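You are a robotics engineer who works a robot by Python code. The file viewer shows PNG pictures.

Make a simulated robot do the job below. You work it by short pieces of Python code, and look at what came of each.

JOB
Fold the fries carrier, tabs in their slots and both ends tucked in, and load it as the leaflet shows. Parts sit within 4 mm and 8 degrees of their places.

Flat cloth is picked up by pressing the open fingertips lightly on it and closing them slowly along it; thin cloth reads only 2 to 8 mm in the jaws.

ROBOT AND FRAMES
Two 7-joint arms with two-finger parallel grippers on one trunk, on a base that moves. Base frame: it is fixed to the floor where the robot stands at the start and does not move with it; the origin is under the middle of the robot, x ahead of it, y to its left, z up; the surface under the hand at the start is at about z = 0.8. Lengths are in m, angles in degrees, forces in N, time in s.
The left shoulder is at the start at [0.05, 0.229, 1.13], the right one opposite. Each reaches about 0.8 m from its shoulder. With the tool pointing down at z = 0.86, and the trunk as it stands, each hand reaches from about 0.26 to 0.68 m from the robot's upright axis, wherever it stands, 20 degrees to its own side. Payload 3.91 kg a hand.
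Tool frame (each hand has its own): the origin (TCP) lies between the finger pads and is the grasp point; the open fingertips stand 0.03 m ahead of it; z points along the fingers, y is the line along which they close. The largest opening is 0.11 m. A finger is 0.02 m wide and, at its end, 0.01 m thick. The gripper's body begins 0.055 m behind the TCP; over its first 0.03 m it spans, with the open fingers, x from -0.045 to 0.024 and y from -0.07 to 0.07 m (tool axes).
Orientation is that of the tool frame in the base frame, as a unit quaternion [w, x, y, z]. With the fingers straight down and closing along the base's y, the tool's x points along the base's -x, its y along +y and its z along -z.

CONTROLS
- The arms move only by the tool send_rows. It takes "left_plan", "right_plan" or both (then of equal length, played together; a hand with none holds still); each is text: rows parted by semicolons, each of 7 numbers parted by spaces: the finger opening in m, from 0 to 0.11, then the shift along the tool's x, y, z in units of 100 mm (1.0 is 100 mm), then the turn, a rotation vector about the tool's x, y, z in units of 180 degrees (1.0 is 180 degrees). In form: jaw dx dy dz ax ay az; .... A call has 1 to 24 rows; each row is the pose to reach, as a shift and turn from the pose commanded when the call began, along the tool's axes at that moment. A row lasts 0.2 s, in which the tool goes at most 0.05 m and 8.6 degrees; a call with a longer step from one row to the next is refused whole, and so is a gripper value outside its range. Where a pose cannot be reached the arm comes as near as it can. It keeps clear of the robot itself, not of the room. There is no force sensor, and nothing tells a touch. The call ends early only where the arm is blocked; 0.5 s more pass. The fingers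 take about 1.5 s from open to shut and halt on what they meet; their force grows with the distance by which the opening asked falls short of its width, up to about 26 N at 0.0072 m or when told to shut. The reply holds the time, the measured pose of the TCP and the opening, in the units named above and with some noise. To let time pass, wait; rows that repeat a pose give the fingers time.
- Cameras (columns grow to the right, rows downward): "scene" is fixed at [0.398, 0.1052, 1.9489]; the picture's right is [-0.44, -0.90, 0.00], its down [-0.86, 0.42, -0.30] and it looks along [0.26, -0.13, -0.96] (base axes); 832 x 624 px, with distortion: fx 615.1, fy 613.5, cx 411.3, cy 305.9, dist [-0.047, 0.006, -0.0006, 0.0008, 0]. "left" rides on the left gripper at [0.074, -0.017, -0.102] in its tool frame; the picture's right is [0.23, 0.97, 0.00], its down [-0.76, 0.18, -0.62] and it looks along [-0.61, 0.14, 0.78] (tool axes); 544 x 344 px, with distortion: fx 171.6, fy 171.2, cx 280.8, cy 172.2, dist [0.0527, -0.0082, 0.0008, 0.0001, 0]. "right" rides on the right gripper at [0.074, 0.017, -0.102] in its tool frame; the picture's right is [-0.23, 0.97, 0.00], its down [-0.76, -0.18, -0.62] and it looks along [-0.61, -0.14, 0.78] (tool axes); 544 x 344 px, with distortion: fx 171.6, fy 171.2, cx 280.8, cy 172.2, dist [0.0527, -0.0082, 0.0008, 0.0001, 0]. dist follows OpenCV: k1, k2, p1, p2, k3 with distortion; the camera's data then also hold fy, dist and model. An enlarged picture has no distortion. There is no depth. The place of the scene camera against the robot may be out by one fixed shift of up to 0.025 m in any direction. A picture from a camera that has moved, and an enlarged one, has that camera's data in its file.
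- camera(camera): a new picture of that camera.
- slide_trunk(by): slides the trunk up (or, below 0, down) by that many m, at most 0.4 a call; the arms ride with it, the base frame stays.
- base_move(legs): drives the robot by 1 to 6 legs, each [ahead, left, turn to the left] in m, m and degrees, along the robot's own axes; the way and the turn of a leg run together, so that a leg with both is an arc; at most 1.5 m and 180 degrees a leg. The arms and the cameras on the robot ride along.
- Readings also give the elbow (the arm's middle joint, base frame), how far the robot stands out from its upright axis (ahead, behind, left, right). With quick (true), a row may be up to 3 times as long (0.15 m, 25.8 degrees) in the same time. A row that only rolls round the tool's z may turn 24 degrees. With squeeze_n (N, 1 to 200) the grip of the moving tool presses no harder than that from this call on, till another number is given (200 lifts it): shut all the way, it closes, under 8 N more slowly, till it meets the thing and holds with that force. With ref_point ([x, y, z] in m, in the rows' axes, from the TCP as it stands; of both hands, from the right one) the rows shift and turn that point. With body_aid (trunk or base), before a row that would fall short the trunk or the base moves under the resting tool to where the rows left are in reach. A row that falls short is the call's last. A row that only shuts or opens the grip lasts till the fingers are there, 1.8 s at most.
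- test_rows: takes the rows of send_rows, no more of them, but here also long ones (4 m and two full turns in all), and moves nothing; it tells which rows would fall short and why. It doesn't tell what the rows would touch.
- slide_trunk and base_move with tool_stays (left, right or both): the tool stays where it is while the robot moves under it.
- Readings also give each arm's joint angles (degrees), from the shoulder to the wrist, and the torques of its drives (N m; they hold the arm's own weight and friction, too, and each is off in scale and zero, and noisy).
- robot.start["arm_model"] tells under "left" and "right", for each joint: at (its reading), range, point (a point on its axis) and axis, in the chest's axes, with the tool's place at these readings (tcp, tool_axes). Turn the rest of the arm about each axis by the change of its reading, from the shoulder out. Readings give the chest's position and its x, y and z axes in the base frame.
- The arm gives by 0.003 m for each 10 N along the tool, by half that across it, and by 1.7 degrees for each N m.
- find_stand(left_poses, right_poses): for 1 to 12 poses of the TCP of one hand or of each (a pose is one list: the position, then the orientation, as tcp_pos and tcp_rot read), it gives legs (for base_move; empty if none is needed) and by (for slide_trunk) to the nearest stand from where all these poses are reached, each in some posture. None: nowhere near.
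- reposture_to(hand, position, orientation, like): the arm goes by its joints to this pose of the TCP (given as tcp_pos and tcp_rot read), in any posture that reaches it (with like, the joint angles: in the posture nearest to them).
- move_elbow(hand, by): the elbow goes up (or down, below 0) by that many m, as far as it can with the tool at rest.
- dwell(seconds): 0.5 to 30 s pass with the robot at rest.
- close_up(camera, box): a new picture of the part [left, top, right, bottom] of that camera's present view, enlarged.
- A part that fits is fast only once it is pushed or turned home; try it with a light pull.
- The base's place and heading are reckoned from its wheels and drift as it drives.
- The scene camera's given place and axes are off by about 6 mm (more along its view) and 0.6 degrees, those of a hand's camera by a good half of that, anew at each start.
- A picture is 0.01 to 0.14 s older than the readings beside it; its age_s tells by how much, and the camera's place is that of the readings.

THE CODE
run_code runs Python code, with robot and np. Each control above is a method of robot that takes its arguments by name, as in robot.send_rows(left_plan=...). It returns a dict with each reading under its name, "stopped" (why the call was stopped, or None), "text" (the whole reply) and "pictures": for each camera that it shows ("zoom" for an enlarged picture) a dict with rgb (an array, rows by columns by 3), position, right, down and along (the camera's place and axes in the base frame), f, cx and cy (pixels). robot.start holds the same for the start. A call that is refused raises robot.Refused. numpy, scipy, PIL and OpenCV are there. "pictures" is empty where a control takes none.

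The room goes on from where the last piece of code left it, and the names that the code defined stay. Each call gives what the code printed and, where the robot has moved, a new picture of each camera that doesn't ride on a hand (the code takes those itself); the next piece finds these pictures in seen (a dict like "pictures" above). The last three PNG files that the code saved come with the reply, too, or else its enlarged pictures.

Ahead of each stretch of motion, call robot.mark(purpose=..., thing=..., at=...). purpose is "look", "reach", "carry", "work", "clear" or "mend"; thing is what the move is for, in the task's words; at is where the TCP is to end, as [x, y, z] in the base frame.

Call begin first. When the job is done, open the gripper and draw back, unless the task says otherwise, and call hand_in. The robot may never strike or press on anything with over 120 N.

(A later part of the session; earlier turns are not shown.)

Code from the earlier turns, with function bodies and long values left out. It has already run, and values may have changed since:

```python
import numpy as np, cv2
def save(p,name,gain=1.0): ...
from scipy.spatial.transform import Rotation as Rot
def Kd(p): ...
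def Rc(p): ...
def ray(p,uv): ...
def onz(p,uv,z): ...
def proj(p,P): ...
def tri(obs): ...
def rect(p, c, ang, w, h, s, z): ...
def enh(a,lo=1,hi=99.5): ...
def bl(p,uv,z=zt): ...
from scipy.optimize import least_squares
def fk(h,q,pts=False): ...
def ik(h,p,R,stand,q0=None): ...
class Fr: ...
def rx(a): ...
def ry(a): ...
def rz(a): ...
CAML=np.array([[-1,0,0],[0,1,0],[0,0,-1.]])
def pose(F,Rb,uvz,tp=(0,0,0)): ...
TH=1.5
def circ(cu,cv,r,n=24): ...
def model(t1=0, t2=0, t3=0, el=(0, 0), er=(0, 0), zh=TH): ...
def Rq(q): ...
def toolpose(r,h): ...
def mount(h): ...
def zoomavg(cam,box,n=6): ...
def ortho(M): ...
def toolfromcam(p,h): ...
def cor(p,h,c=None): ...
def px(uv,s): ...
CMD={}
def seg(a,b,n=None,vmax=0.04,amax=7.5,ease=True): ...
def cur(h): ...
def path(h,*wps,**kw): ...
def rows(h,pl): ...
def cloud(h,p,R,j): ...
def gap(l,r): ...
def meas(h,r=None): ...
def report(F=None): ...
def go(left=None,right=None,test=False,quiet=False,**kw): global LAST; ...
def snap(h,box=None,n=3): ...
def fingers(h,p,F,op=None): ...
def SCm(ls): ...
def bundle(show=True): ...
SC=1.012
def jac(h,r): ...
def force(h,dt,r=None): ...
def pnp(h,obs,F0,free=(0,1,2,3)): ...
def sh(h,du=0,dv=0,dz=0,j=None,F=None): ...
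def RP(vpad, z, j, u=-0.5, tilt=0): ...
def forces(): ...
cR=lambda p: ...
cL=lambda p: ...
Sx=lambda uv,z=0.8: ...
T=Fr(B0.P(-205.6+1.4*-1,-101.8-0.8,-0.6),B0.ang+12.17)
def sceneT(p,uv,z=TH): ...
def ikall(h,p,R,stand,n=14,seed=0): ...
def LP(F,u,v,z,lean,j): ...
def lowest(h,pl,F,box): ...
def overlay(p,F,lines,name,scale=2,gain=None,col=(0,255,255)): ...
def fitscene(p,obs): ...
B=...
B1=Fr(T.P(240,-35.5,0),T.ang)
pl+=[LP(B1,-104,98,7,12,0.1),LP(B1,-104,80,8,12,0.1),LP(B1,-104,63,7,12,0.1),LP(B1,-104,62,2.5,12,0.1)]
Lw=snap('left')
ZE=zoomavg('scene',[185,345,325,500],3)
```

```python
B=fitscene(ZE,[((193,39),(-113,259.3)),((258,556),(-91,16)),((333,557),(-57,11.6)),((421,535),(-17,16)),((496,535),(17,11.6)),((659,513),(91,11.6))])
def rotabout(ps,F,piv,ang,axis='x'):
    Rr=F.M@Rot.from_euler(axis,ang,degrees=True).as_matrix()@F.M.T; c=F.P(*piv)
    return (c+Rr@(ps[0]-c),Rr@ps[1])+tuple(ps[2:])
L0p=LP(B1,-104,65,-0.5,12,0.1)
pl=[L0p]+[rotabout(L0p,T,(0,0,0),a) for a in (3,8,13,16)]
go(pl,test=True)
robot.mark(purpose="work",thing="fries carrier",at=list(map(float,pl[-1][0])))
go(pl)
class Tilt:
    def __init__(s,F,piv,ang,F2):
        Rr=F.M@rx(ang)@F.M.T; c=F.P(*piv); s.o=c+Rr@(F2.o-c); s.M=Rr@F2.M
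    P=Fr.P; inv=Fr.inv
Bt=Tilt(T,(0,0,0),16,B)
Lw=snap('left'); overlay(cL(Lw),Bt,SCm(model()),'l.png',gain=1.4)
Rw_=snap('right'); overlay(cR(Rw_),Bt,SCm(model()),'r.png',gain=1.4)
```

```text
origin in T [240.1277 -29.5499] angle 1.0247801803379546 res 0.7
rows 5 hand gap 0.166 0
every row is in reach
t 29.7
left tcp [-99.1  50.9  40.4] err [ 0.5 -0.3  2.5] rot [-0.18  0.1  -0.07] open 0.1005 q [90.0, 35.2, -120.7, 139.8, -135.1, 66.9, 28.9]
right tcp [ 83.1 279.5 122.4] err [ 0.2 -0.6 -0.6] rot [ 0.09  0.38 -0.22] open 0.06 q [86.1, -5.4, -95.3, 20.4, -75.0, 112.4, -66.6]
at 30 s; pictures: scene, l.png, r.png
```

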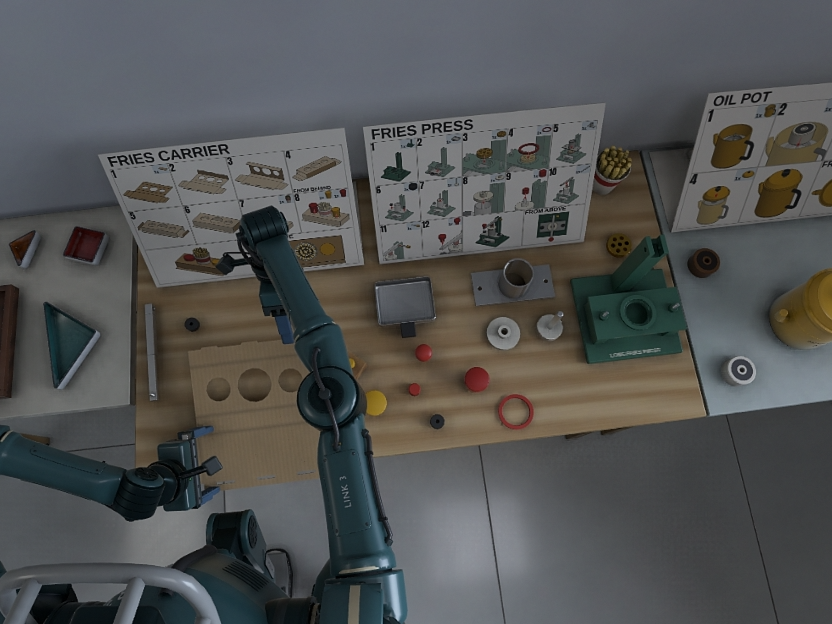

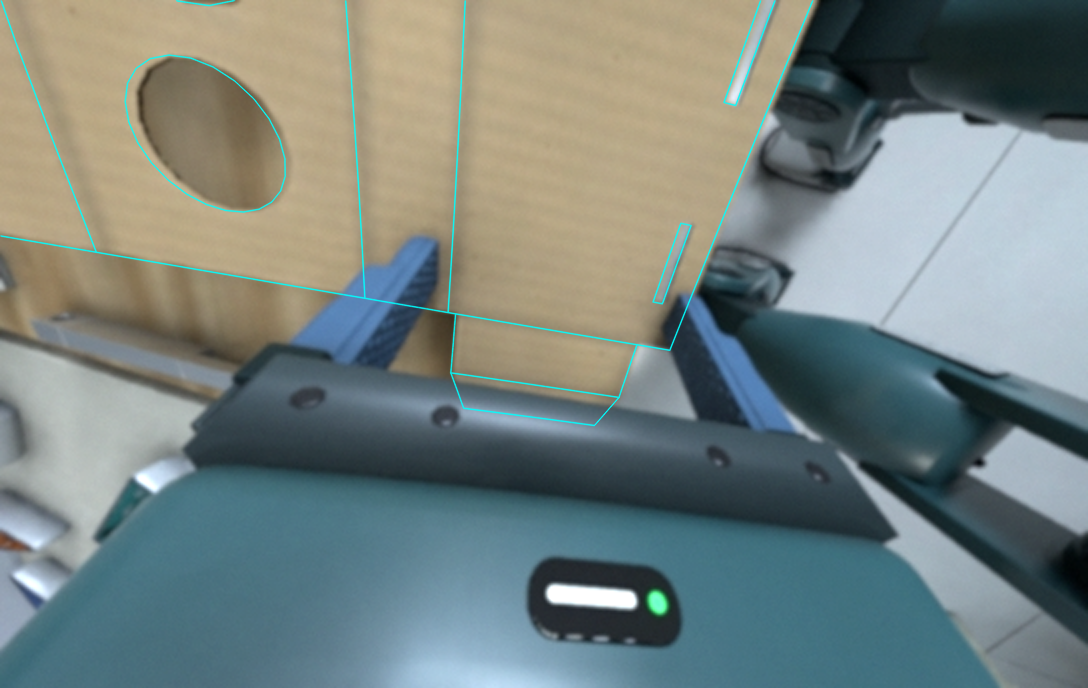

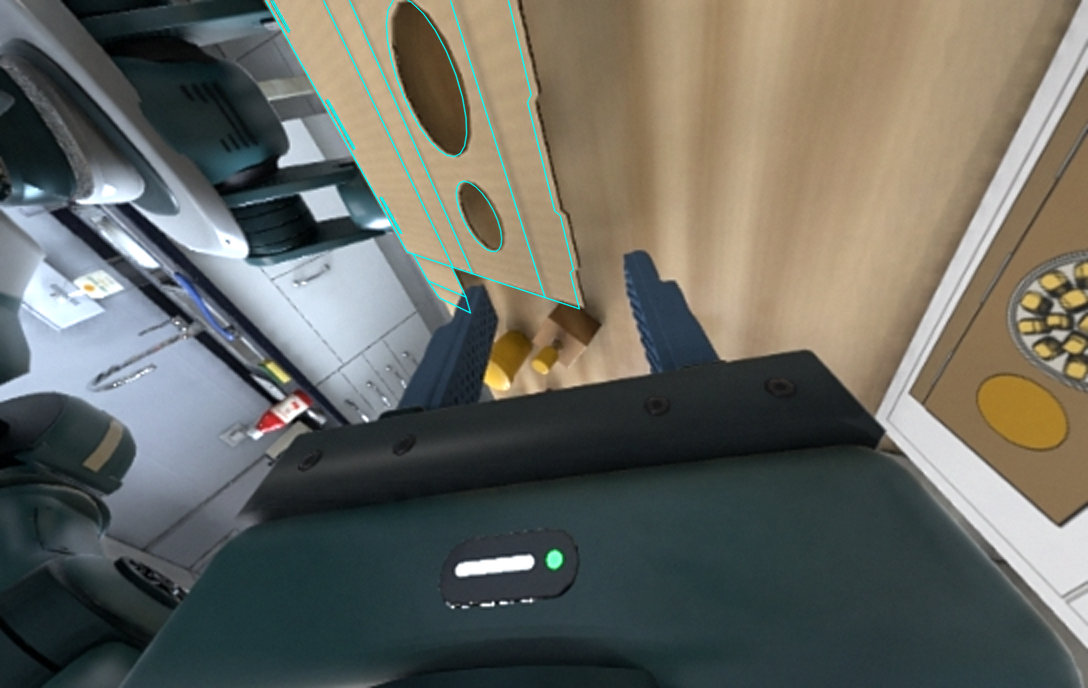

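```python
Za=zoomavg('right',[180,20,340,170],3); overlay(cR(Za),Bt,SCm(model()),'a0.png')
```

```text
at 30 s; pictures: a0.png
```

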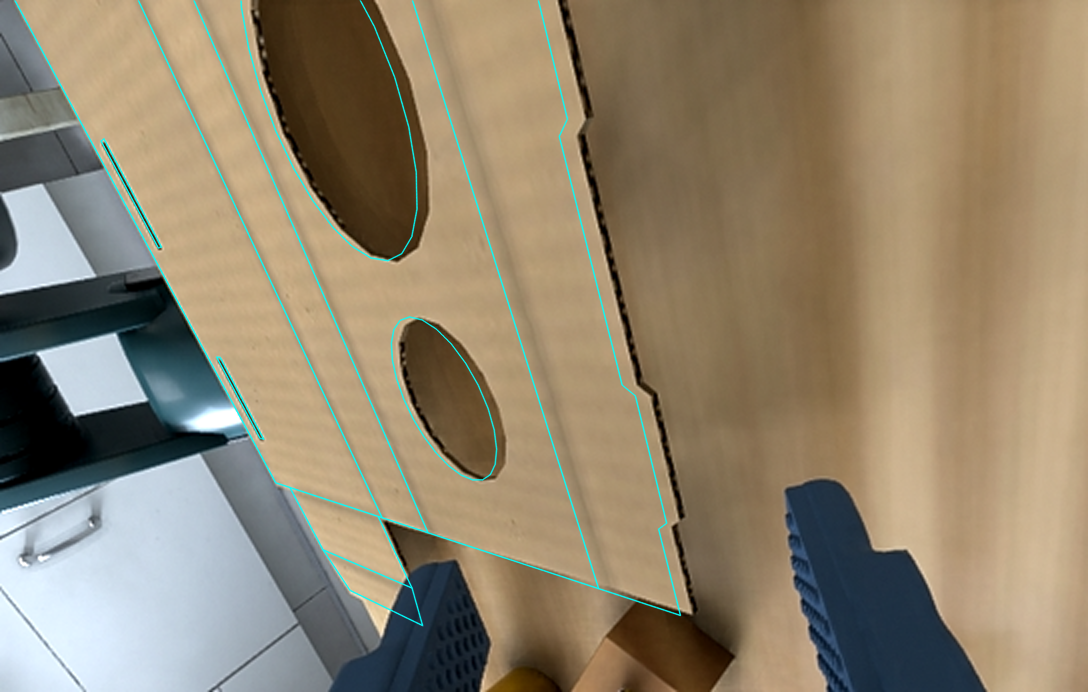

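```python
def chain(F,obs,h,x0,free):
    # fit crease angles t1,t2,t3 from points given as (panel,u,w)
    def pt(x,b):
        a=np.radians(np.cumsum(x)); d=lambda a:np.array([0,np.cos(a),np.sin(a)])
        c=[np.array([0,104.5*SC,TH])]; c.append(c[0]+33.8*SC*d(a[0])); c.append(c[1]+90.4*SC*d(a[1]))
        return c[b[0]-1]+np.array([b[1]*SC,0,0])+b[2]*SC*d(a[b[0]-1])
    def mk(y): x=np.array(x0,float); x[list(free)]+=y; return x
    f=lambda y:np.concatenate([(proj(cor(p,h),F.P(*pt(mk(y),b)))[0]-uv)/p['f']/0.0015 for p,uv,b in obs])
    s=least_squares(f,np.zeros(len(free))); print('res',np.round(s.fun,1)); return mk(s.x),pt
obs=[(Za,px(a,2),b) for a,b in [((585,118),(3,14,33.8)),((577,135),(3,16,30.6)),((637,384),(3,58,30.6)),((651,394),(3,60,33.8)),((679,520),(3,88,33.8)),((671,526),(3,90,30.6)),((692,612),(3,113,30.6))]]
ang,pt=chain(Bt,obs,'right',[0,-1,0],[0]); print(ang)
C3=B.inv(Bt.P(*pt(ang,(3,74,0)))); ED=B.inv(Bt.P(*pt(ang,(3,74,33.8)))); print(C3,ED)
phi0=16+ang.sum()
def wallgrip(F,c3,phi,lean,g,op):
    # near pad's lower edge on the wall's inner face, g mm from the crease
    d=np.array([0,np.cos(np.radians(phi)),np.sin(np.radians(phi))])
    return pose(F,rx(lean)@CAML,np.array(c3)+g*d,(0,-op/2-0.5,30))
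a=24.5; g=34.2-a
op0=a*np.sin(np.radians(60-phi0))+1.5
p_,R_=wallgrip(B,C3,phi0,-30,g,op0); print(op0)
pr=path('right',(p_,R_,0.040,5))
go(right=pr,test=True)
robot.mark(purpose="reach",thing="fries carrier: tabbed wall",at=list(map(float,p_)))
go(right=pr)
Za=zoomavg('right',[200,60,360,200],3); overlay(cR(Za),Bt,SCm(model(*ang)),'a0.png')
```

```text
res [-1.9 -3.8 -2.5 -3.3 -2.5 -5.  -3.  -4.6 -1.5 -3.9 -1.8 -3.8 -1.9 -3.7]
[-0.5195 -1.      0.    ]
[ 74.7533 223.8825  54.8112] [ 74.7341 257.0019  63.3628]
18.980482017083748
rows 5 hand gap 0.182 4
every row is in reach
t 31.4
left tcp [-99.   50.9  40.4] err [ 0.6 -0.3  2.5] rot [-0.32  0.1  -0.25] open 0.1005 q [90.1, 35.2, -120.7, 139.8, -134.9, 66.8, 28.8]
right tcp [ 74.2 256.   79.7] err [-0.6 -0.9  1.5] rot [ 0.24  0.08 -0.24] open 0.0399 q [82.2, 1.5, -95.1, 37.1, -74.9, 106.2, -58.2]
at 31 s; pictures: scene, a0.png
```

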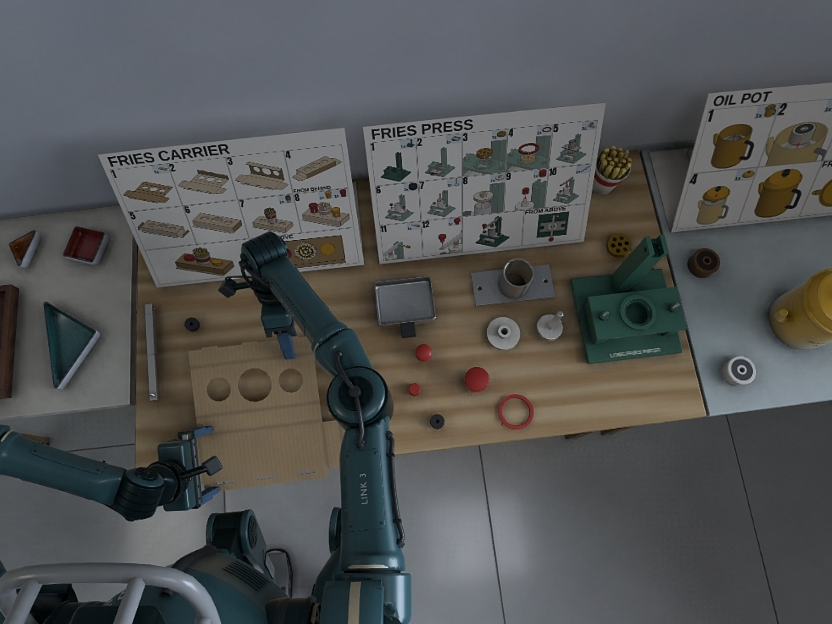

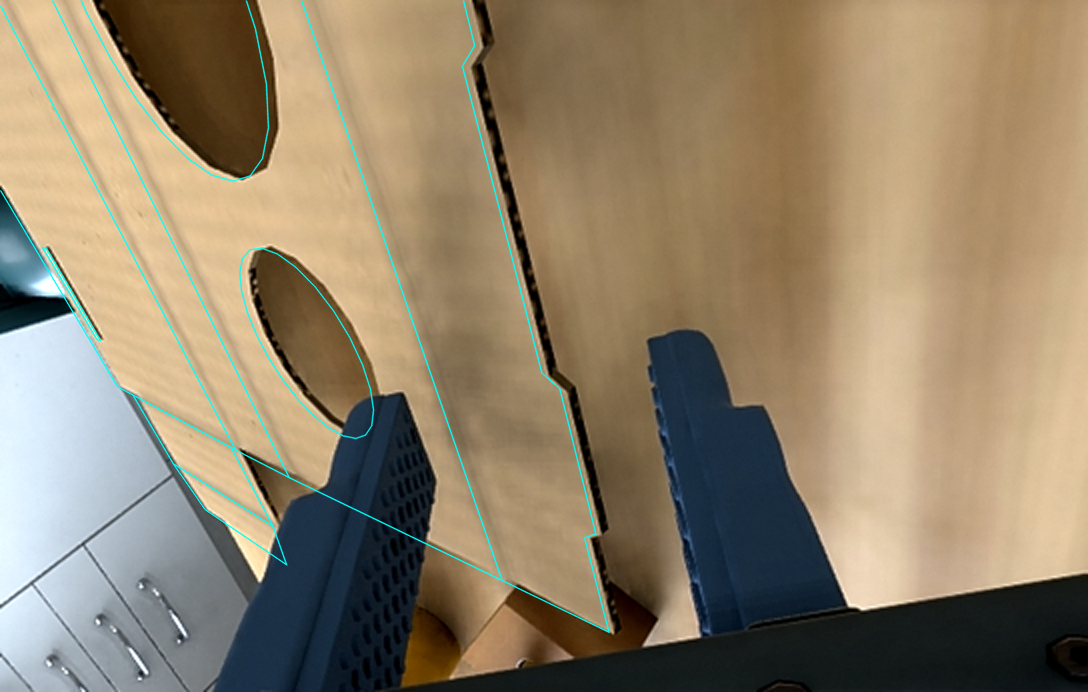

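```python
def transfit(h,obs):
    f=lambda d:np.concatenate([(proj(cor(p,h),X+d/1000)[0]-uv)/p['f']/0.0015 for p,uv,X in obs])
    s=least_squares(f,np.zeros(3)); print('res',np.round(s.fun,1),'sd',np.round(np.sqrt(np.diag(np.linalg.inv(s.jac.T@s.jac))),2)); return s.x/1000
obs=[(Za,px(a,2),Bt.P(*pt(ang,b))) for a,b in [((486,42),(3,14,33.8)),((471,65),(3,16,30.6)),((553,374),(3,58,30.6)),((568,388),(3,60,33.8)),((600,530),(3,88,33.8)),((592,538),(3,90,30.6)),((610,630),(3,113,30.6))]]
d=transfit('right',obs); print(d@B.M*1000)
t,R=toolfromcam(Za,'right')
for w in (0,33.8): print(w,(Bt.P(*pt(ang,(3,74,w)))+d-t)@R*1000, 'planned',(Bt.P(*pt(ang,(3,74,w)))-CMD['right'][0])@CMD['right'][1]*1000)
```

```text
res [-1.2  1.5  0.7 -0.4 -2.8 -1.8 -0.5 -0.8  1.9  2.  -0.8 -1.3  3.8  0.6] sd [0.19 0.08 0.23]
[ 0.1763  0.9803 -0.6749]
0 [ -0.9846 -16.1005  35.6335] planned [  0.     -16.9111  36.7965]
33.8 [-0.7332  8.4135 11.7792] planned [ 0.0192  7.4953 12.8309]
at 31 s; pictures: none, as the robot has not moved
```

```python
C3=C3+np.array([0,0.5,-1.5])
pr=[(CMD['right'][0],CMD['right'][1],0.022)]
for phi in (27,42,60):
    op=a*np.sin(np.radians(60-phi))+1.5 if False else 24.5*np.sin(np.radians(60-phi))+1.5
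    pr.append(wallgrip(B,C3,phi,-30,g,op)+(max(op-3,0)/1000,))
pr.append(pr[-1][:2]+(0.0,))
robot.mark(purpose="work",thing="fries carrier: tabbed wall",at=list(map(float,pr[-1][0])))
go(right=pr)
Za=zoomavg('right',[170,20,380,200],3); overlay(cR(Za),Bt,SCm(model(ang[0]-1,ang[1],47)),'a0.png')
Lw=snap('left'); overlay(cL(Lw),Bt,SCm(model(ang[0]-1,ang[1],47)),'l.png',gain=1.4)
```

```text
t 32.9
left tcp [-99.1  50.4  40. ] err [ 0.6 -0.8  2.1] rot [-0.64  0.08 -0.35] open 0.1007 q [90.1, 35.3, -120.7, 139.7, -134.5, 66.5, 28.5]
right tcp [ 75.  246.2  87.8] err [0.3 0.9 0.7] rot [-0.02 -0.28 -0.15] open 0.0018 q [83.1, 4.7, -94.5, 43.9, -74.1, 106.4, -54.2]
at 33 s; pictures: scene, a0.png, l.png
```

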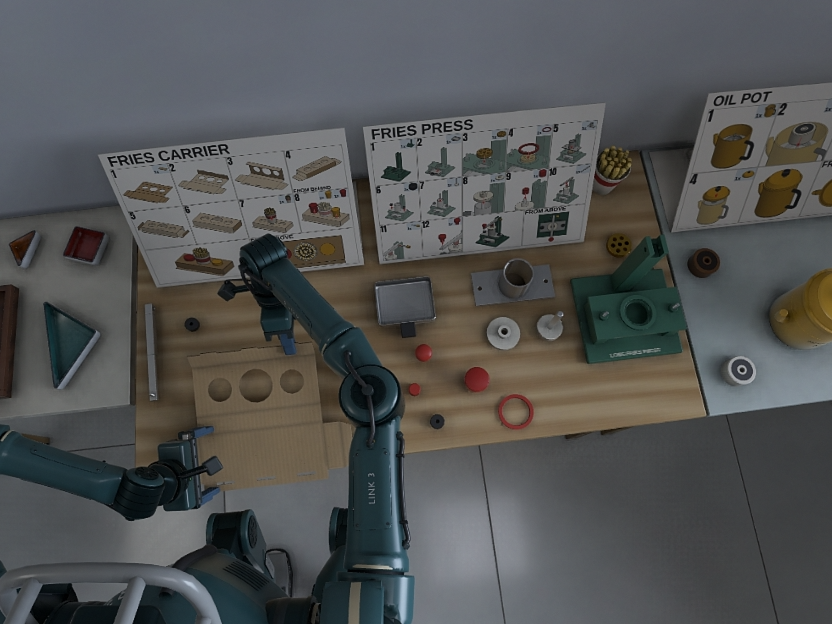

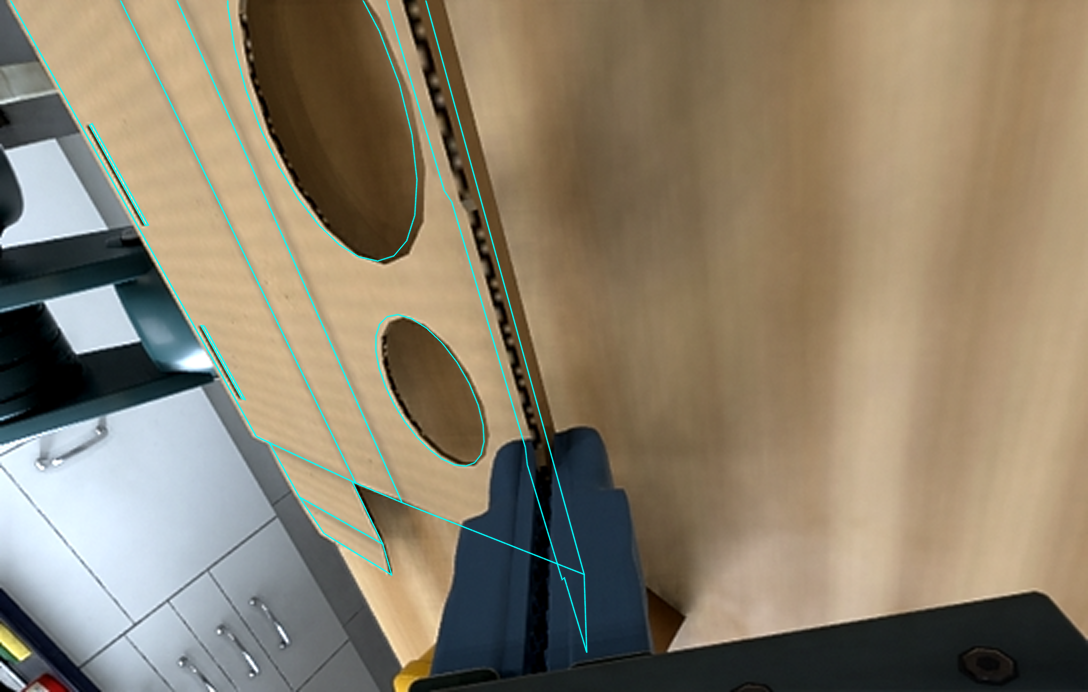

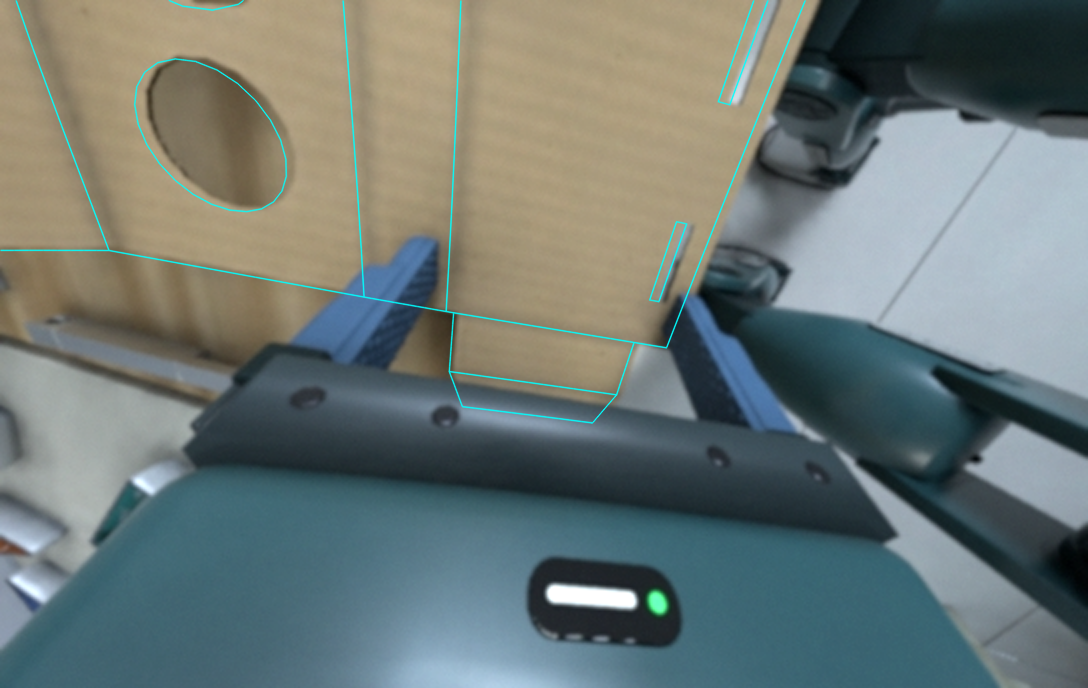

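```python
B2=Fr(T.P(240,20,0),T.ang+1.0)
c_start=B2.inv(B.P(*C3)); c_end=np.array([74.75,231.4,TH+2.0])
print(c_start,c_end)
pr=[cur('right')]*2
n=10; w=np.ones(n); w[0]=w[-1]=0.45; s=np.cumsum(w)/w.sum()
for k in s:
    c=c_start+(c_end-c_start)*k; phi=60+45*k
    pr.append(wallgrip(B2,c,phi,phi-90,g,1.5)+(0.0,))
pl=path('left',rotabout(LP(B1,-104,72,16,14,0.095),T,(0,0,0),12)+(2,),LP(B2,-108,55,36,24,0.085)+(4,),LP(B2,-109,66,8,30,0.080)+(6,),ease=False)
go(pl,pr,test=True)
robot.mark(purpose="work",thing="fries carrier: tabbed wall",at=list(map(float,pr[-1][0])))
go(pl,pr); B=B2
Rw_=snap('right'); overlay(cR(Rw_),B,SCm(model(0,0,105)),'r.png',gain=1.4)
Lw=snap('left'); overlay(cL(Lw),B,SCm(model(0,0,105)),'l.png',gain=1.4)
```

```text
[ 73.9192 174.8703  53.3112] [ 74.75 231.4    3.5 ]
rows 12 hand gap 0.097 11
every row is in reach
t 35.8
left tcp [-114.4  116.    38.3] err [ 0.2  0.4 -0.7] rot [-0.12 -0.   -0.23] open 0.0807 q [91.8, 50.7, -120.4, 122.3, -96.8, 35.8, -15.6]
right tcp [ 73.8 271.   44.5] err [-1.8 -0.8  2.3] rot [-0.   -0.01 -0.14] open 0.0018 q [84.0, 22.2, -101.4, 86.7, -108.7, 69.2, -25.5]
at 36 s; pictures: scene, r.png, l.png
```

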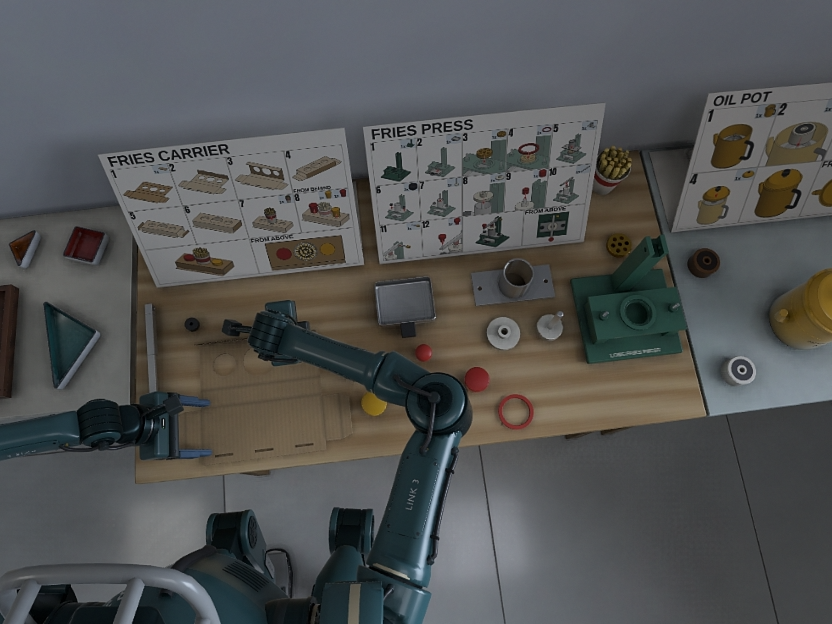

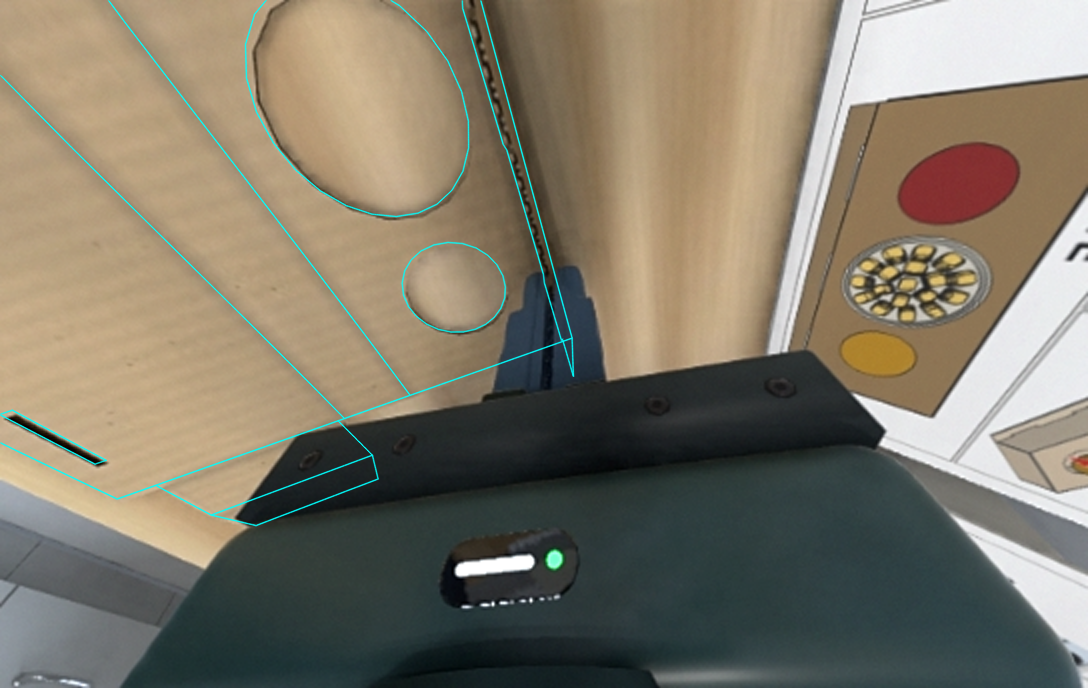

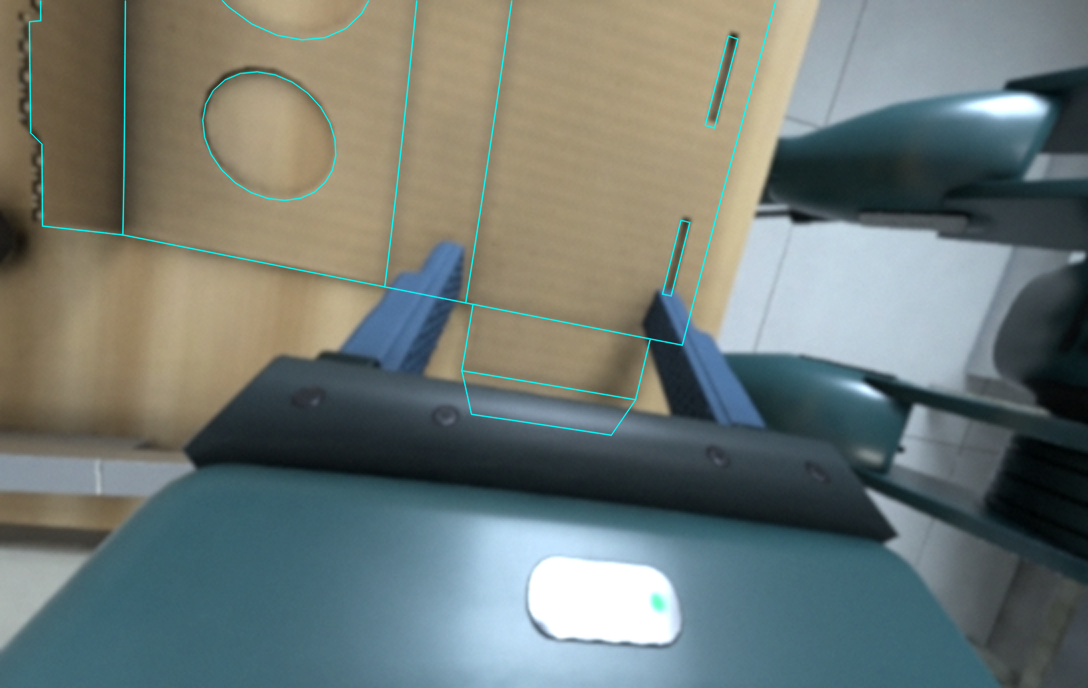

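```python
go([LP(B,-109,66,-3,30,0.080)]*2,[sh('right',j=0.026)]*2)
Za=zoomavg('right',[200,0,360,170],3); overlay(cR(Za),B,SCm(model(0,0,90)),'a0.png')
Zl=zoomavg('left',[0,0,180,140],3); overlay(cL(Zl),B,SCm(model(0,0,90)),'a1.png')
```

```text
t 36.3
left tcp [-116.5   66.    33.4] err [-1.2  0.   5.4] rot [-0.04 -0.41  0.03] open 0.0802 q [90.8, 50.7, -120.5, 121.8, -97.5, 34.9, -16.0]
right tcp [ 76.1 221.6  41.2] err [ 1.3 -0.7 -1. ] rot [-0.1   0.06 -0.13] open 0.0255 q [83.7, 22.2, -101.6, 86.4, -108.9, 68.8, -25.6]
at 36 s; pictures: scene, a0.png, a1.png
```

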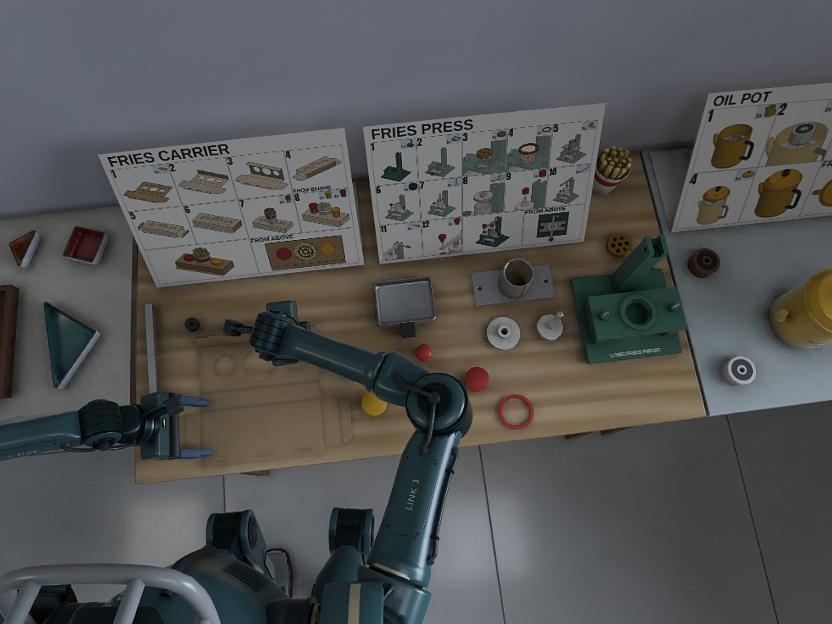

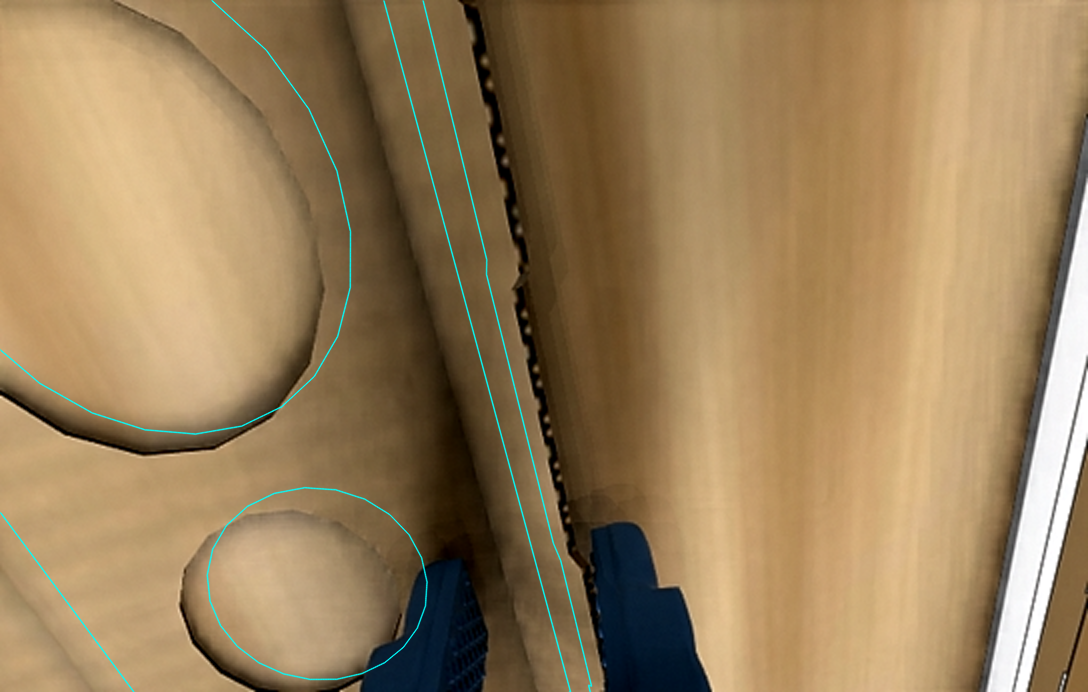

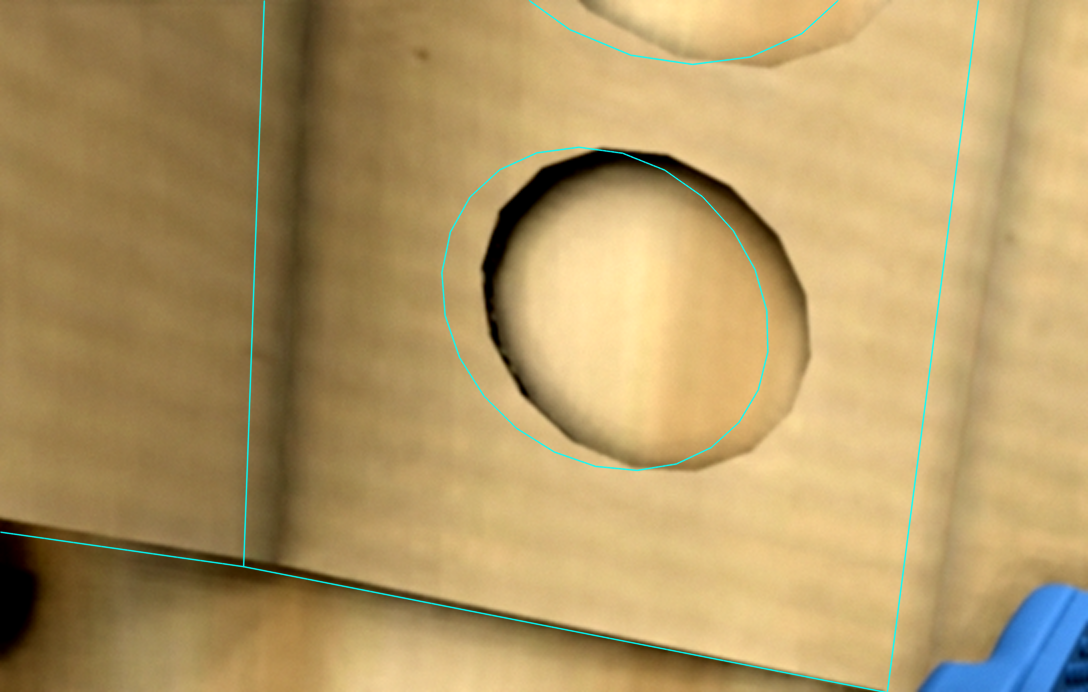

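```python
go(right=[sh('right',j=0.040)])
Za=zoomavg('right',[200,0,360,170],3); overlay(cR(Za),B,[],'a0.png')
ZE=zoomavg('scene',[180,325,360,475],3); overlay(ZE,T,[],'a1.png',scale=1)
```

```text
t 37.0
left tcp [-116.5   66.1   33.4] err [-1.2  0.1  5.4] rot [-0.04 -0.41  0.03] open 0.0802 q [90.8, 50.8, -120.5, 121.8, -97.5, 34.9, -16.0]
right tcp [ 74.8 221.1  41.8] err [ 0.  -1.3 -0.4] rot [ 0.06  0.08 -0.13] open 0.04 q [83.8, 22.1, -101.6, 86.5, -109.0, 68.9, -25.4]
at 37 s; pictures: scene, a0.png, a1.png
```

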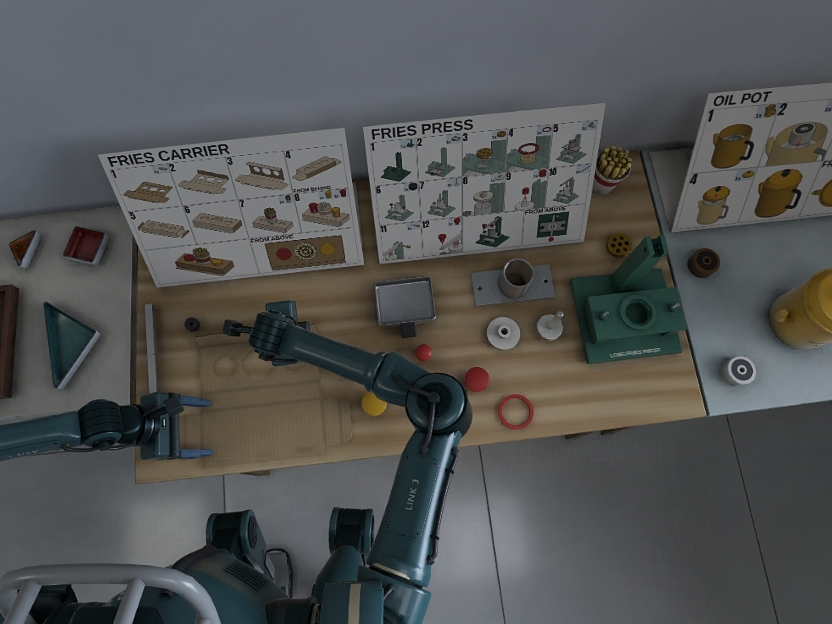

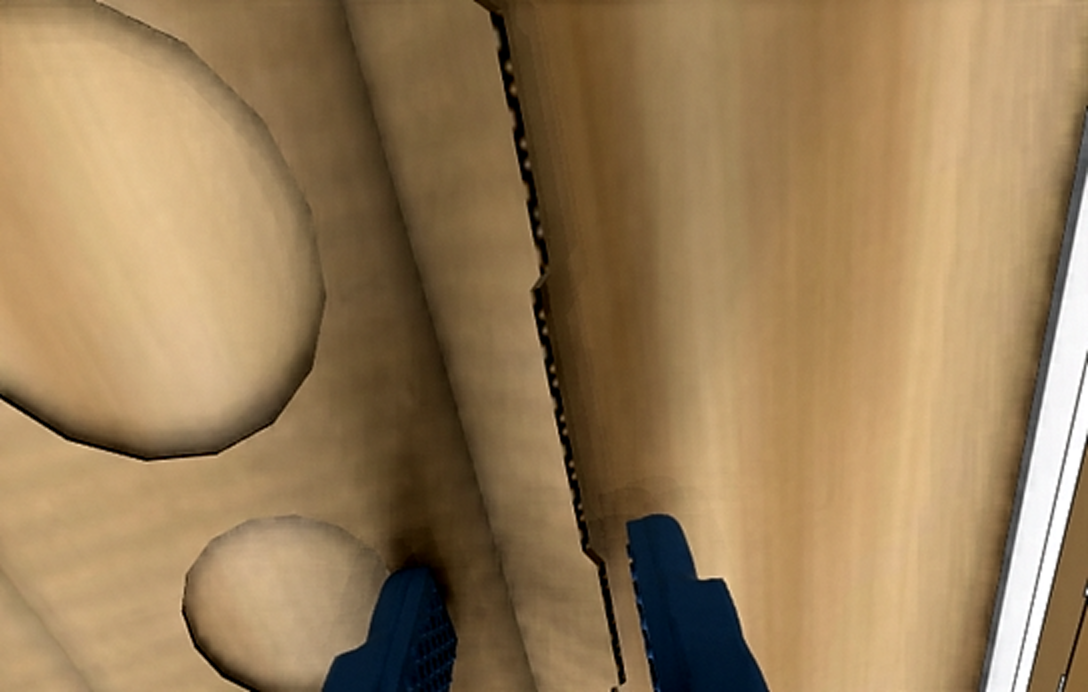

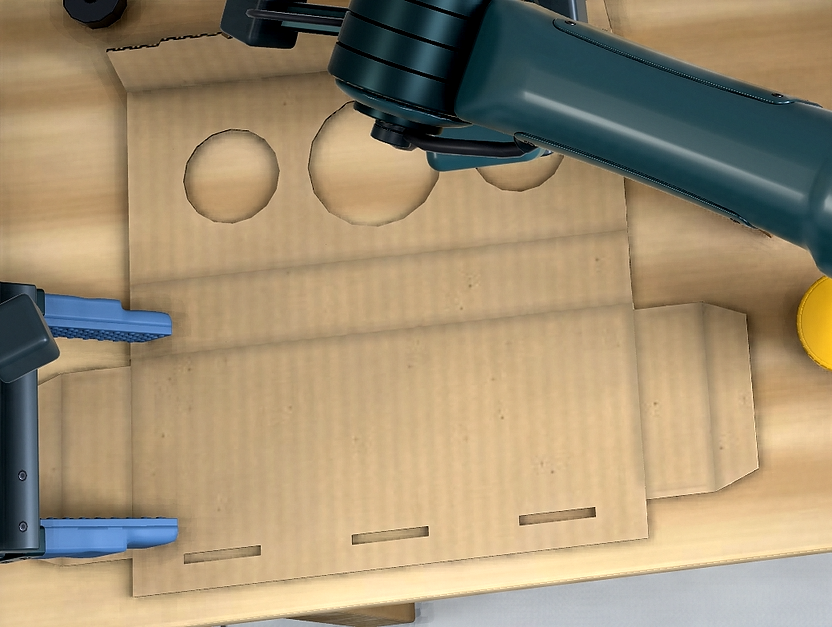

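```python
B=fitscene(ZE,[((134,597),(-113,0)),((648,538),(113,0)),((184,554),(-91,16)),((261,555),(-57,11.6)),((352,535),(-17,16)),((429,536),(17,11.6)),((596,517),(91,11.6)),((127,92),(-113,228.7))])
def pt(x,b,zh=TH):
    a=np.radians(np.cumsum(x)); d=lambda a:np.array([0,np.cos(a),np.sin(a)])
    if b[0]==0: return np.array([b[1]*SC,b[2]*SC,TH])
    c=[np.array([0,104.5*SC,zh])]; c.append(c[0]+33.8*SC*d(a[0])); c.append(c[1]+90.4*SC*d(a[1]))
    return c[b[0]-1]+np.array([b[1]*SC,0,0])+b[2]*SC*d(a[b[0]-1])
# scene ray through the wall's corner, intersected with the plane u=-114.4
def sceneB(p,uv,F,axis,val):
    A=F.inv(T.P(*sceneT(p,uv,0))); Bq=F.inv(T.P(*sceneT(p,uv,100))); k=(val-A[axis])/(Bq[axis]-A[axis]); return A+k*(Bq-A)
X=sceneB(ZE,(107,51),B,0,-113*SC); print(X,np.degrees(np.arctan2(X[2]-TH,X[1]-231.4)),np.hypot(X[2]-TH,X[1]-231.4))
def fitchain(h,obs,F,x0,free,tr=True):
    def mk(y): x=np.array(x0,float); x[list(free)]+=y[3:]; return x
    def f(y):
        r=[(proj(cor(p,h),F.P(*(pt(mk(y),b)+y[:3])))[0]-uv)/p['f']/0.002 for p,uv,b in obs]
        return np.concatenate(r+[y[:3]/np.array([3,3,1.5])])
    s=least_squares(f,np.zeros(3+len(free))); print('res',np.round(s.fun,1),'sd',np.round(np.sqrt(np.diag(np.linalg.inv(s.jac.T@s.jac))),2),'shift',np.round(s.x[:3],1)); return mk(s.x),s.x[:3]
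r_=31*np.cos(0)
obs=[(Za,px(a,2),b) for a,b in [((541,272),(3,14,33.8)),((531,290),(3,16,30.6)),((582,550),(3,58,30.6)),((597,564),(3,60,33.8)),((619,684),(3,88,33.8)),((491,12),(3,-14,33.8)),((326,295),(2,0,76.1)),((147,460),(2,31,45.1))]]
print(fitchain('right',obs,B,[0,0,65],[2]))
```

```text
origin in T [238.1874  14.4397] angle 0.12548071848261297 res 0.3
[-114.356   244.1012   29.3823] 65.50935601629905 30.638924646395566
res [  2.6   8.9   0.1   8.1   0.4   0.7   1.1  -0.8   1.8  -1.6   3.2  13.  -33.6 -43.4  27.4  10.5   0.8  -2.5   1.9] sd [0.08 0.16 0.27 0.45] shift [ 2.4 -7.5  2.9]
(array([ 0.    ,  0.    , 52.1429]), array([ 2.3891, -7.5054,  2.8518]))
at 37 s; pictures: none, as the robot has not moved
```

```python
LOG=[]
_go=go
def go(*a,**k):
    r=_go(*a,**k)
    if r is not None: LOG.append(r)
    return r
def wrench(h,r1,r0):
    dt=np.array(r1[h+'_joint torques'])-np.array(r0[h+'_joint torques']); J=jac(h,r1)
    w=-np.linalg.lstsq(J.T,dt,rcond=None)[0]; print(h,'dtorque',dt,'F',np.round(w[:3]@B.M,1),'M',np.round(w[3:]@B.M,3))
c3=np.array([74.9,231.4,TH+1.0]); g=13
def WG(phi,j=0.0,g=g): return wallgrip(B,c3,phi,phi-90,g,1.5)+(j,)
pr=path('right',WG(80,0.016)+(3,),ease=False)+[WG(80,0.0)]+[WG(p) for p in (85,93,101,109,117,124,130)]
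go(right=pr,test=True)
robot.mark(purpose="work",thing="fries carrier: tabbed wall",at=list(map(float,pr[-1][0])))
r1=go(right=pr)
Rw_=snap('right'); overlay(cR(Rw_),B,SCm(model(0,0,130)),'r.png',gain=1.4)
Lw=snap('left'); overlay(cL(Lw),B,SCm(model(0,0,130)),'l.png',gain=1.4)
print(r1['right_joint torques'])
```

```text
rows 11 hand gap 0.046 10
every row is in reach
t 40.2
left tcp [-114.2   72.2   32.5] err [0.3 2.5 4.5] rot [ 0.09 -0.63  0.06] open 0.0802 q [91.0, 50.8, -120.4, 121.8, -97.1, 34.9, -16.2]
right tcp [ 74.2 203.3  36.9] err [-0.7 -1.4  0.7] rot [-0.04  0.16  0.13] open 0.0014 q [82.2, 27.6, -109.8, 106.7, -147.1, 67.2, 4.7]
[14.96, 0.42, 7.46, -1.53, -0.8, 0.81, -0.09]
at 40 s; pictures: scene, r.png, l.png
```

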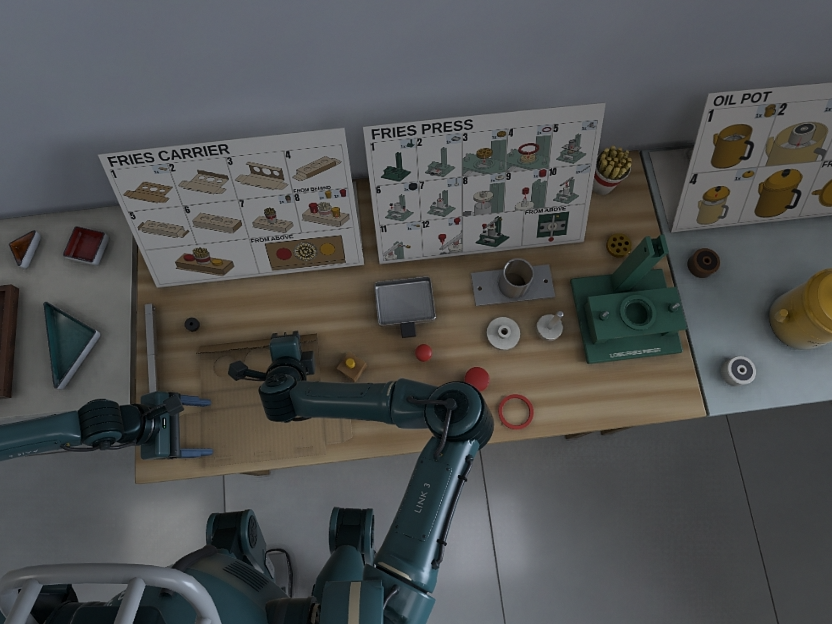

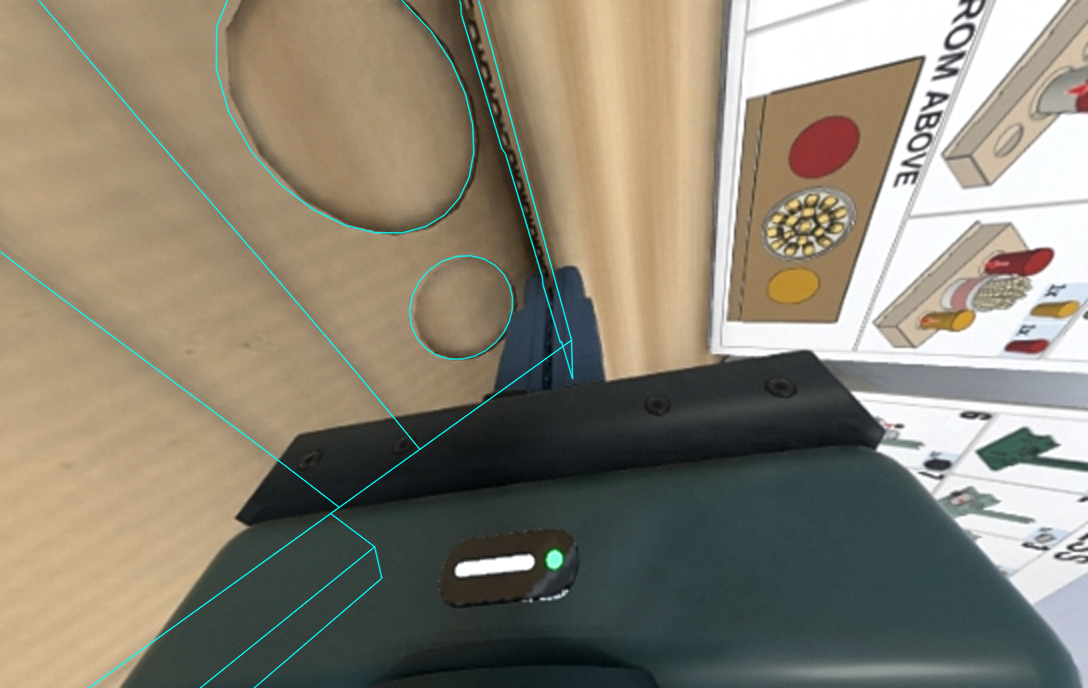

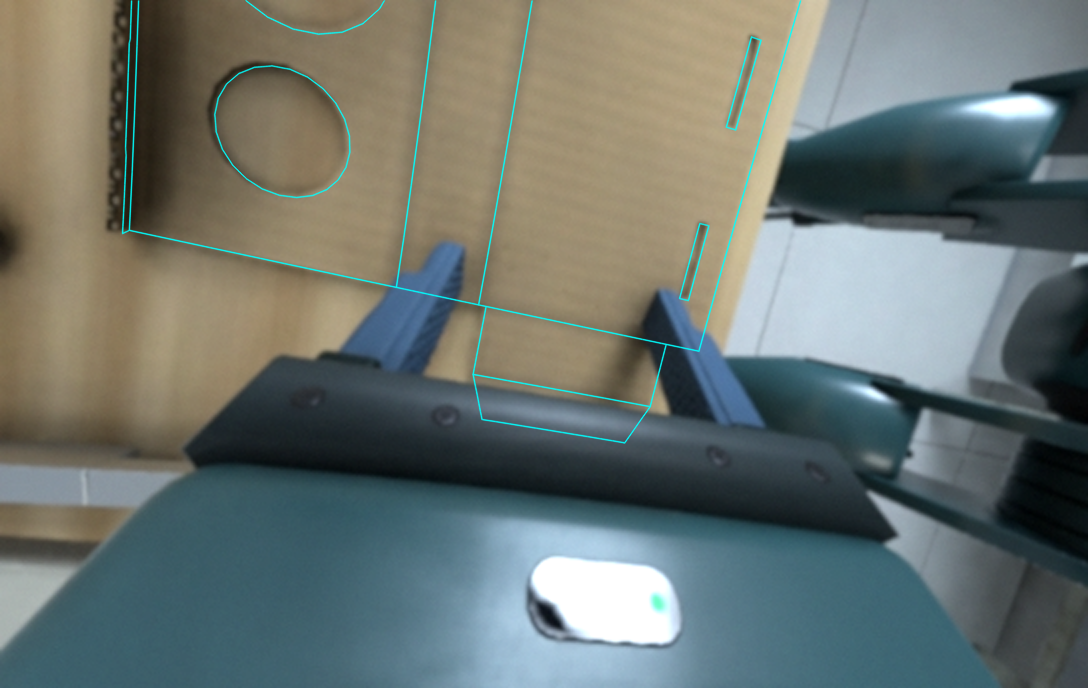

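```python
pr=[WG(p) for p in (124,116,108,100)]+[WG(94,0.006),WG(90,0.020)]
r2=go(right=pr)
Za=zoomavg('right',[200,0,360,170],3); overlay(cR(Za),B,SCm(model(0,0,90)),'a0.png')
ZE=zoomavg('scene',[180,325,320,425],3); overlay(ZE,T,[],'a1.png',scale=1)
print(r2['right_joint torques'])
```

```text
t 42.0
left tcp [-113.9   72.3   32.5] err [0.6 2.5 4.5] rot [ 0.02 -0.68 -0.32] open 0.0803 q [91.0, 50.8, -120.3, 121.8, -96.9, 35.0, -16.5]
right tcp [ 74.9 232.5  45.3] err [ 0.  -0.2 -0.2] rot [ 0.07  0.09 -0.16] open 0.0206 q [84.5, 16.5, -100.2, 71.1, -91.2, 77.0, -39.1]
[17.7, -1.2, 8.15, -0.19, 0.12, 0.01, -0.01]
at 42 s; pictures: scene, a0.png, a1.png
```

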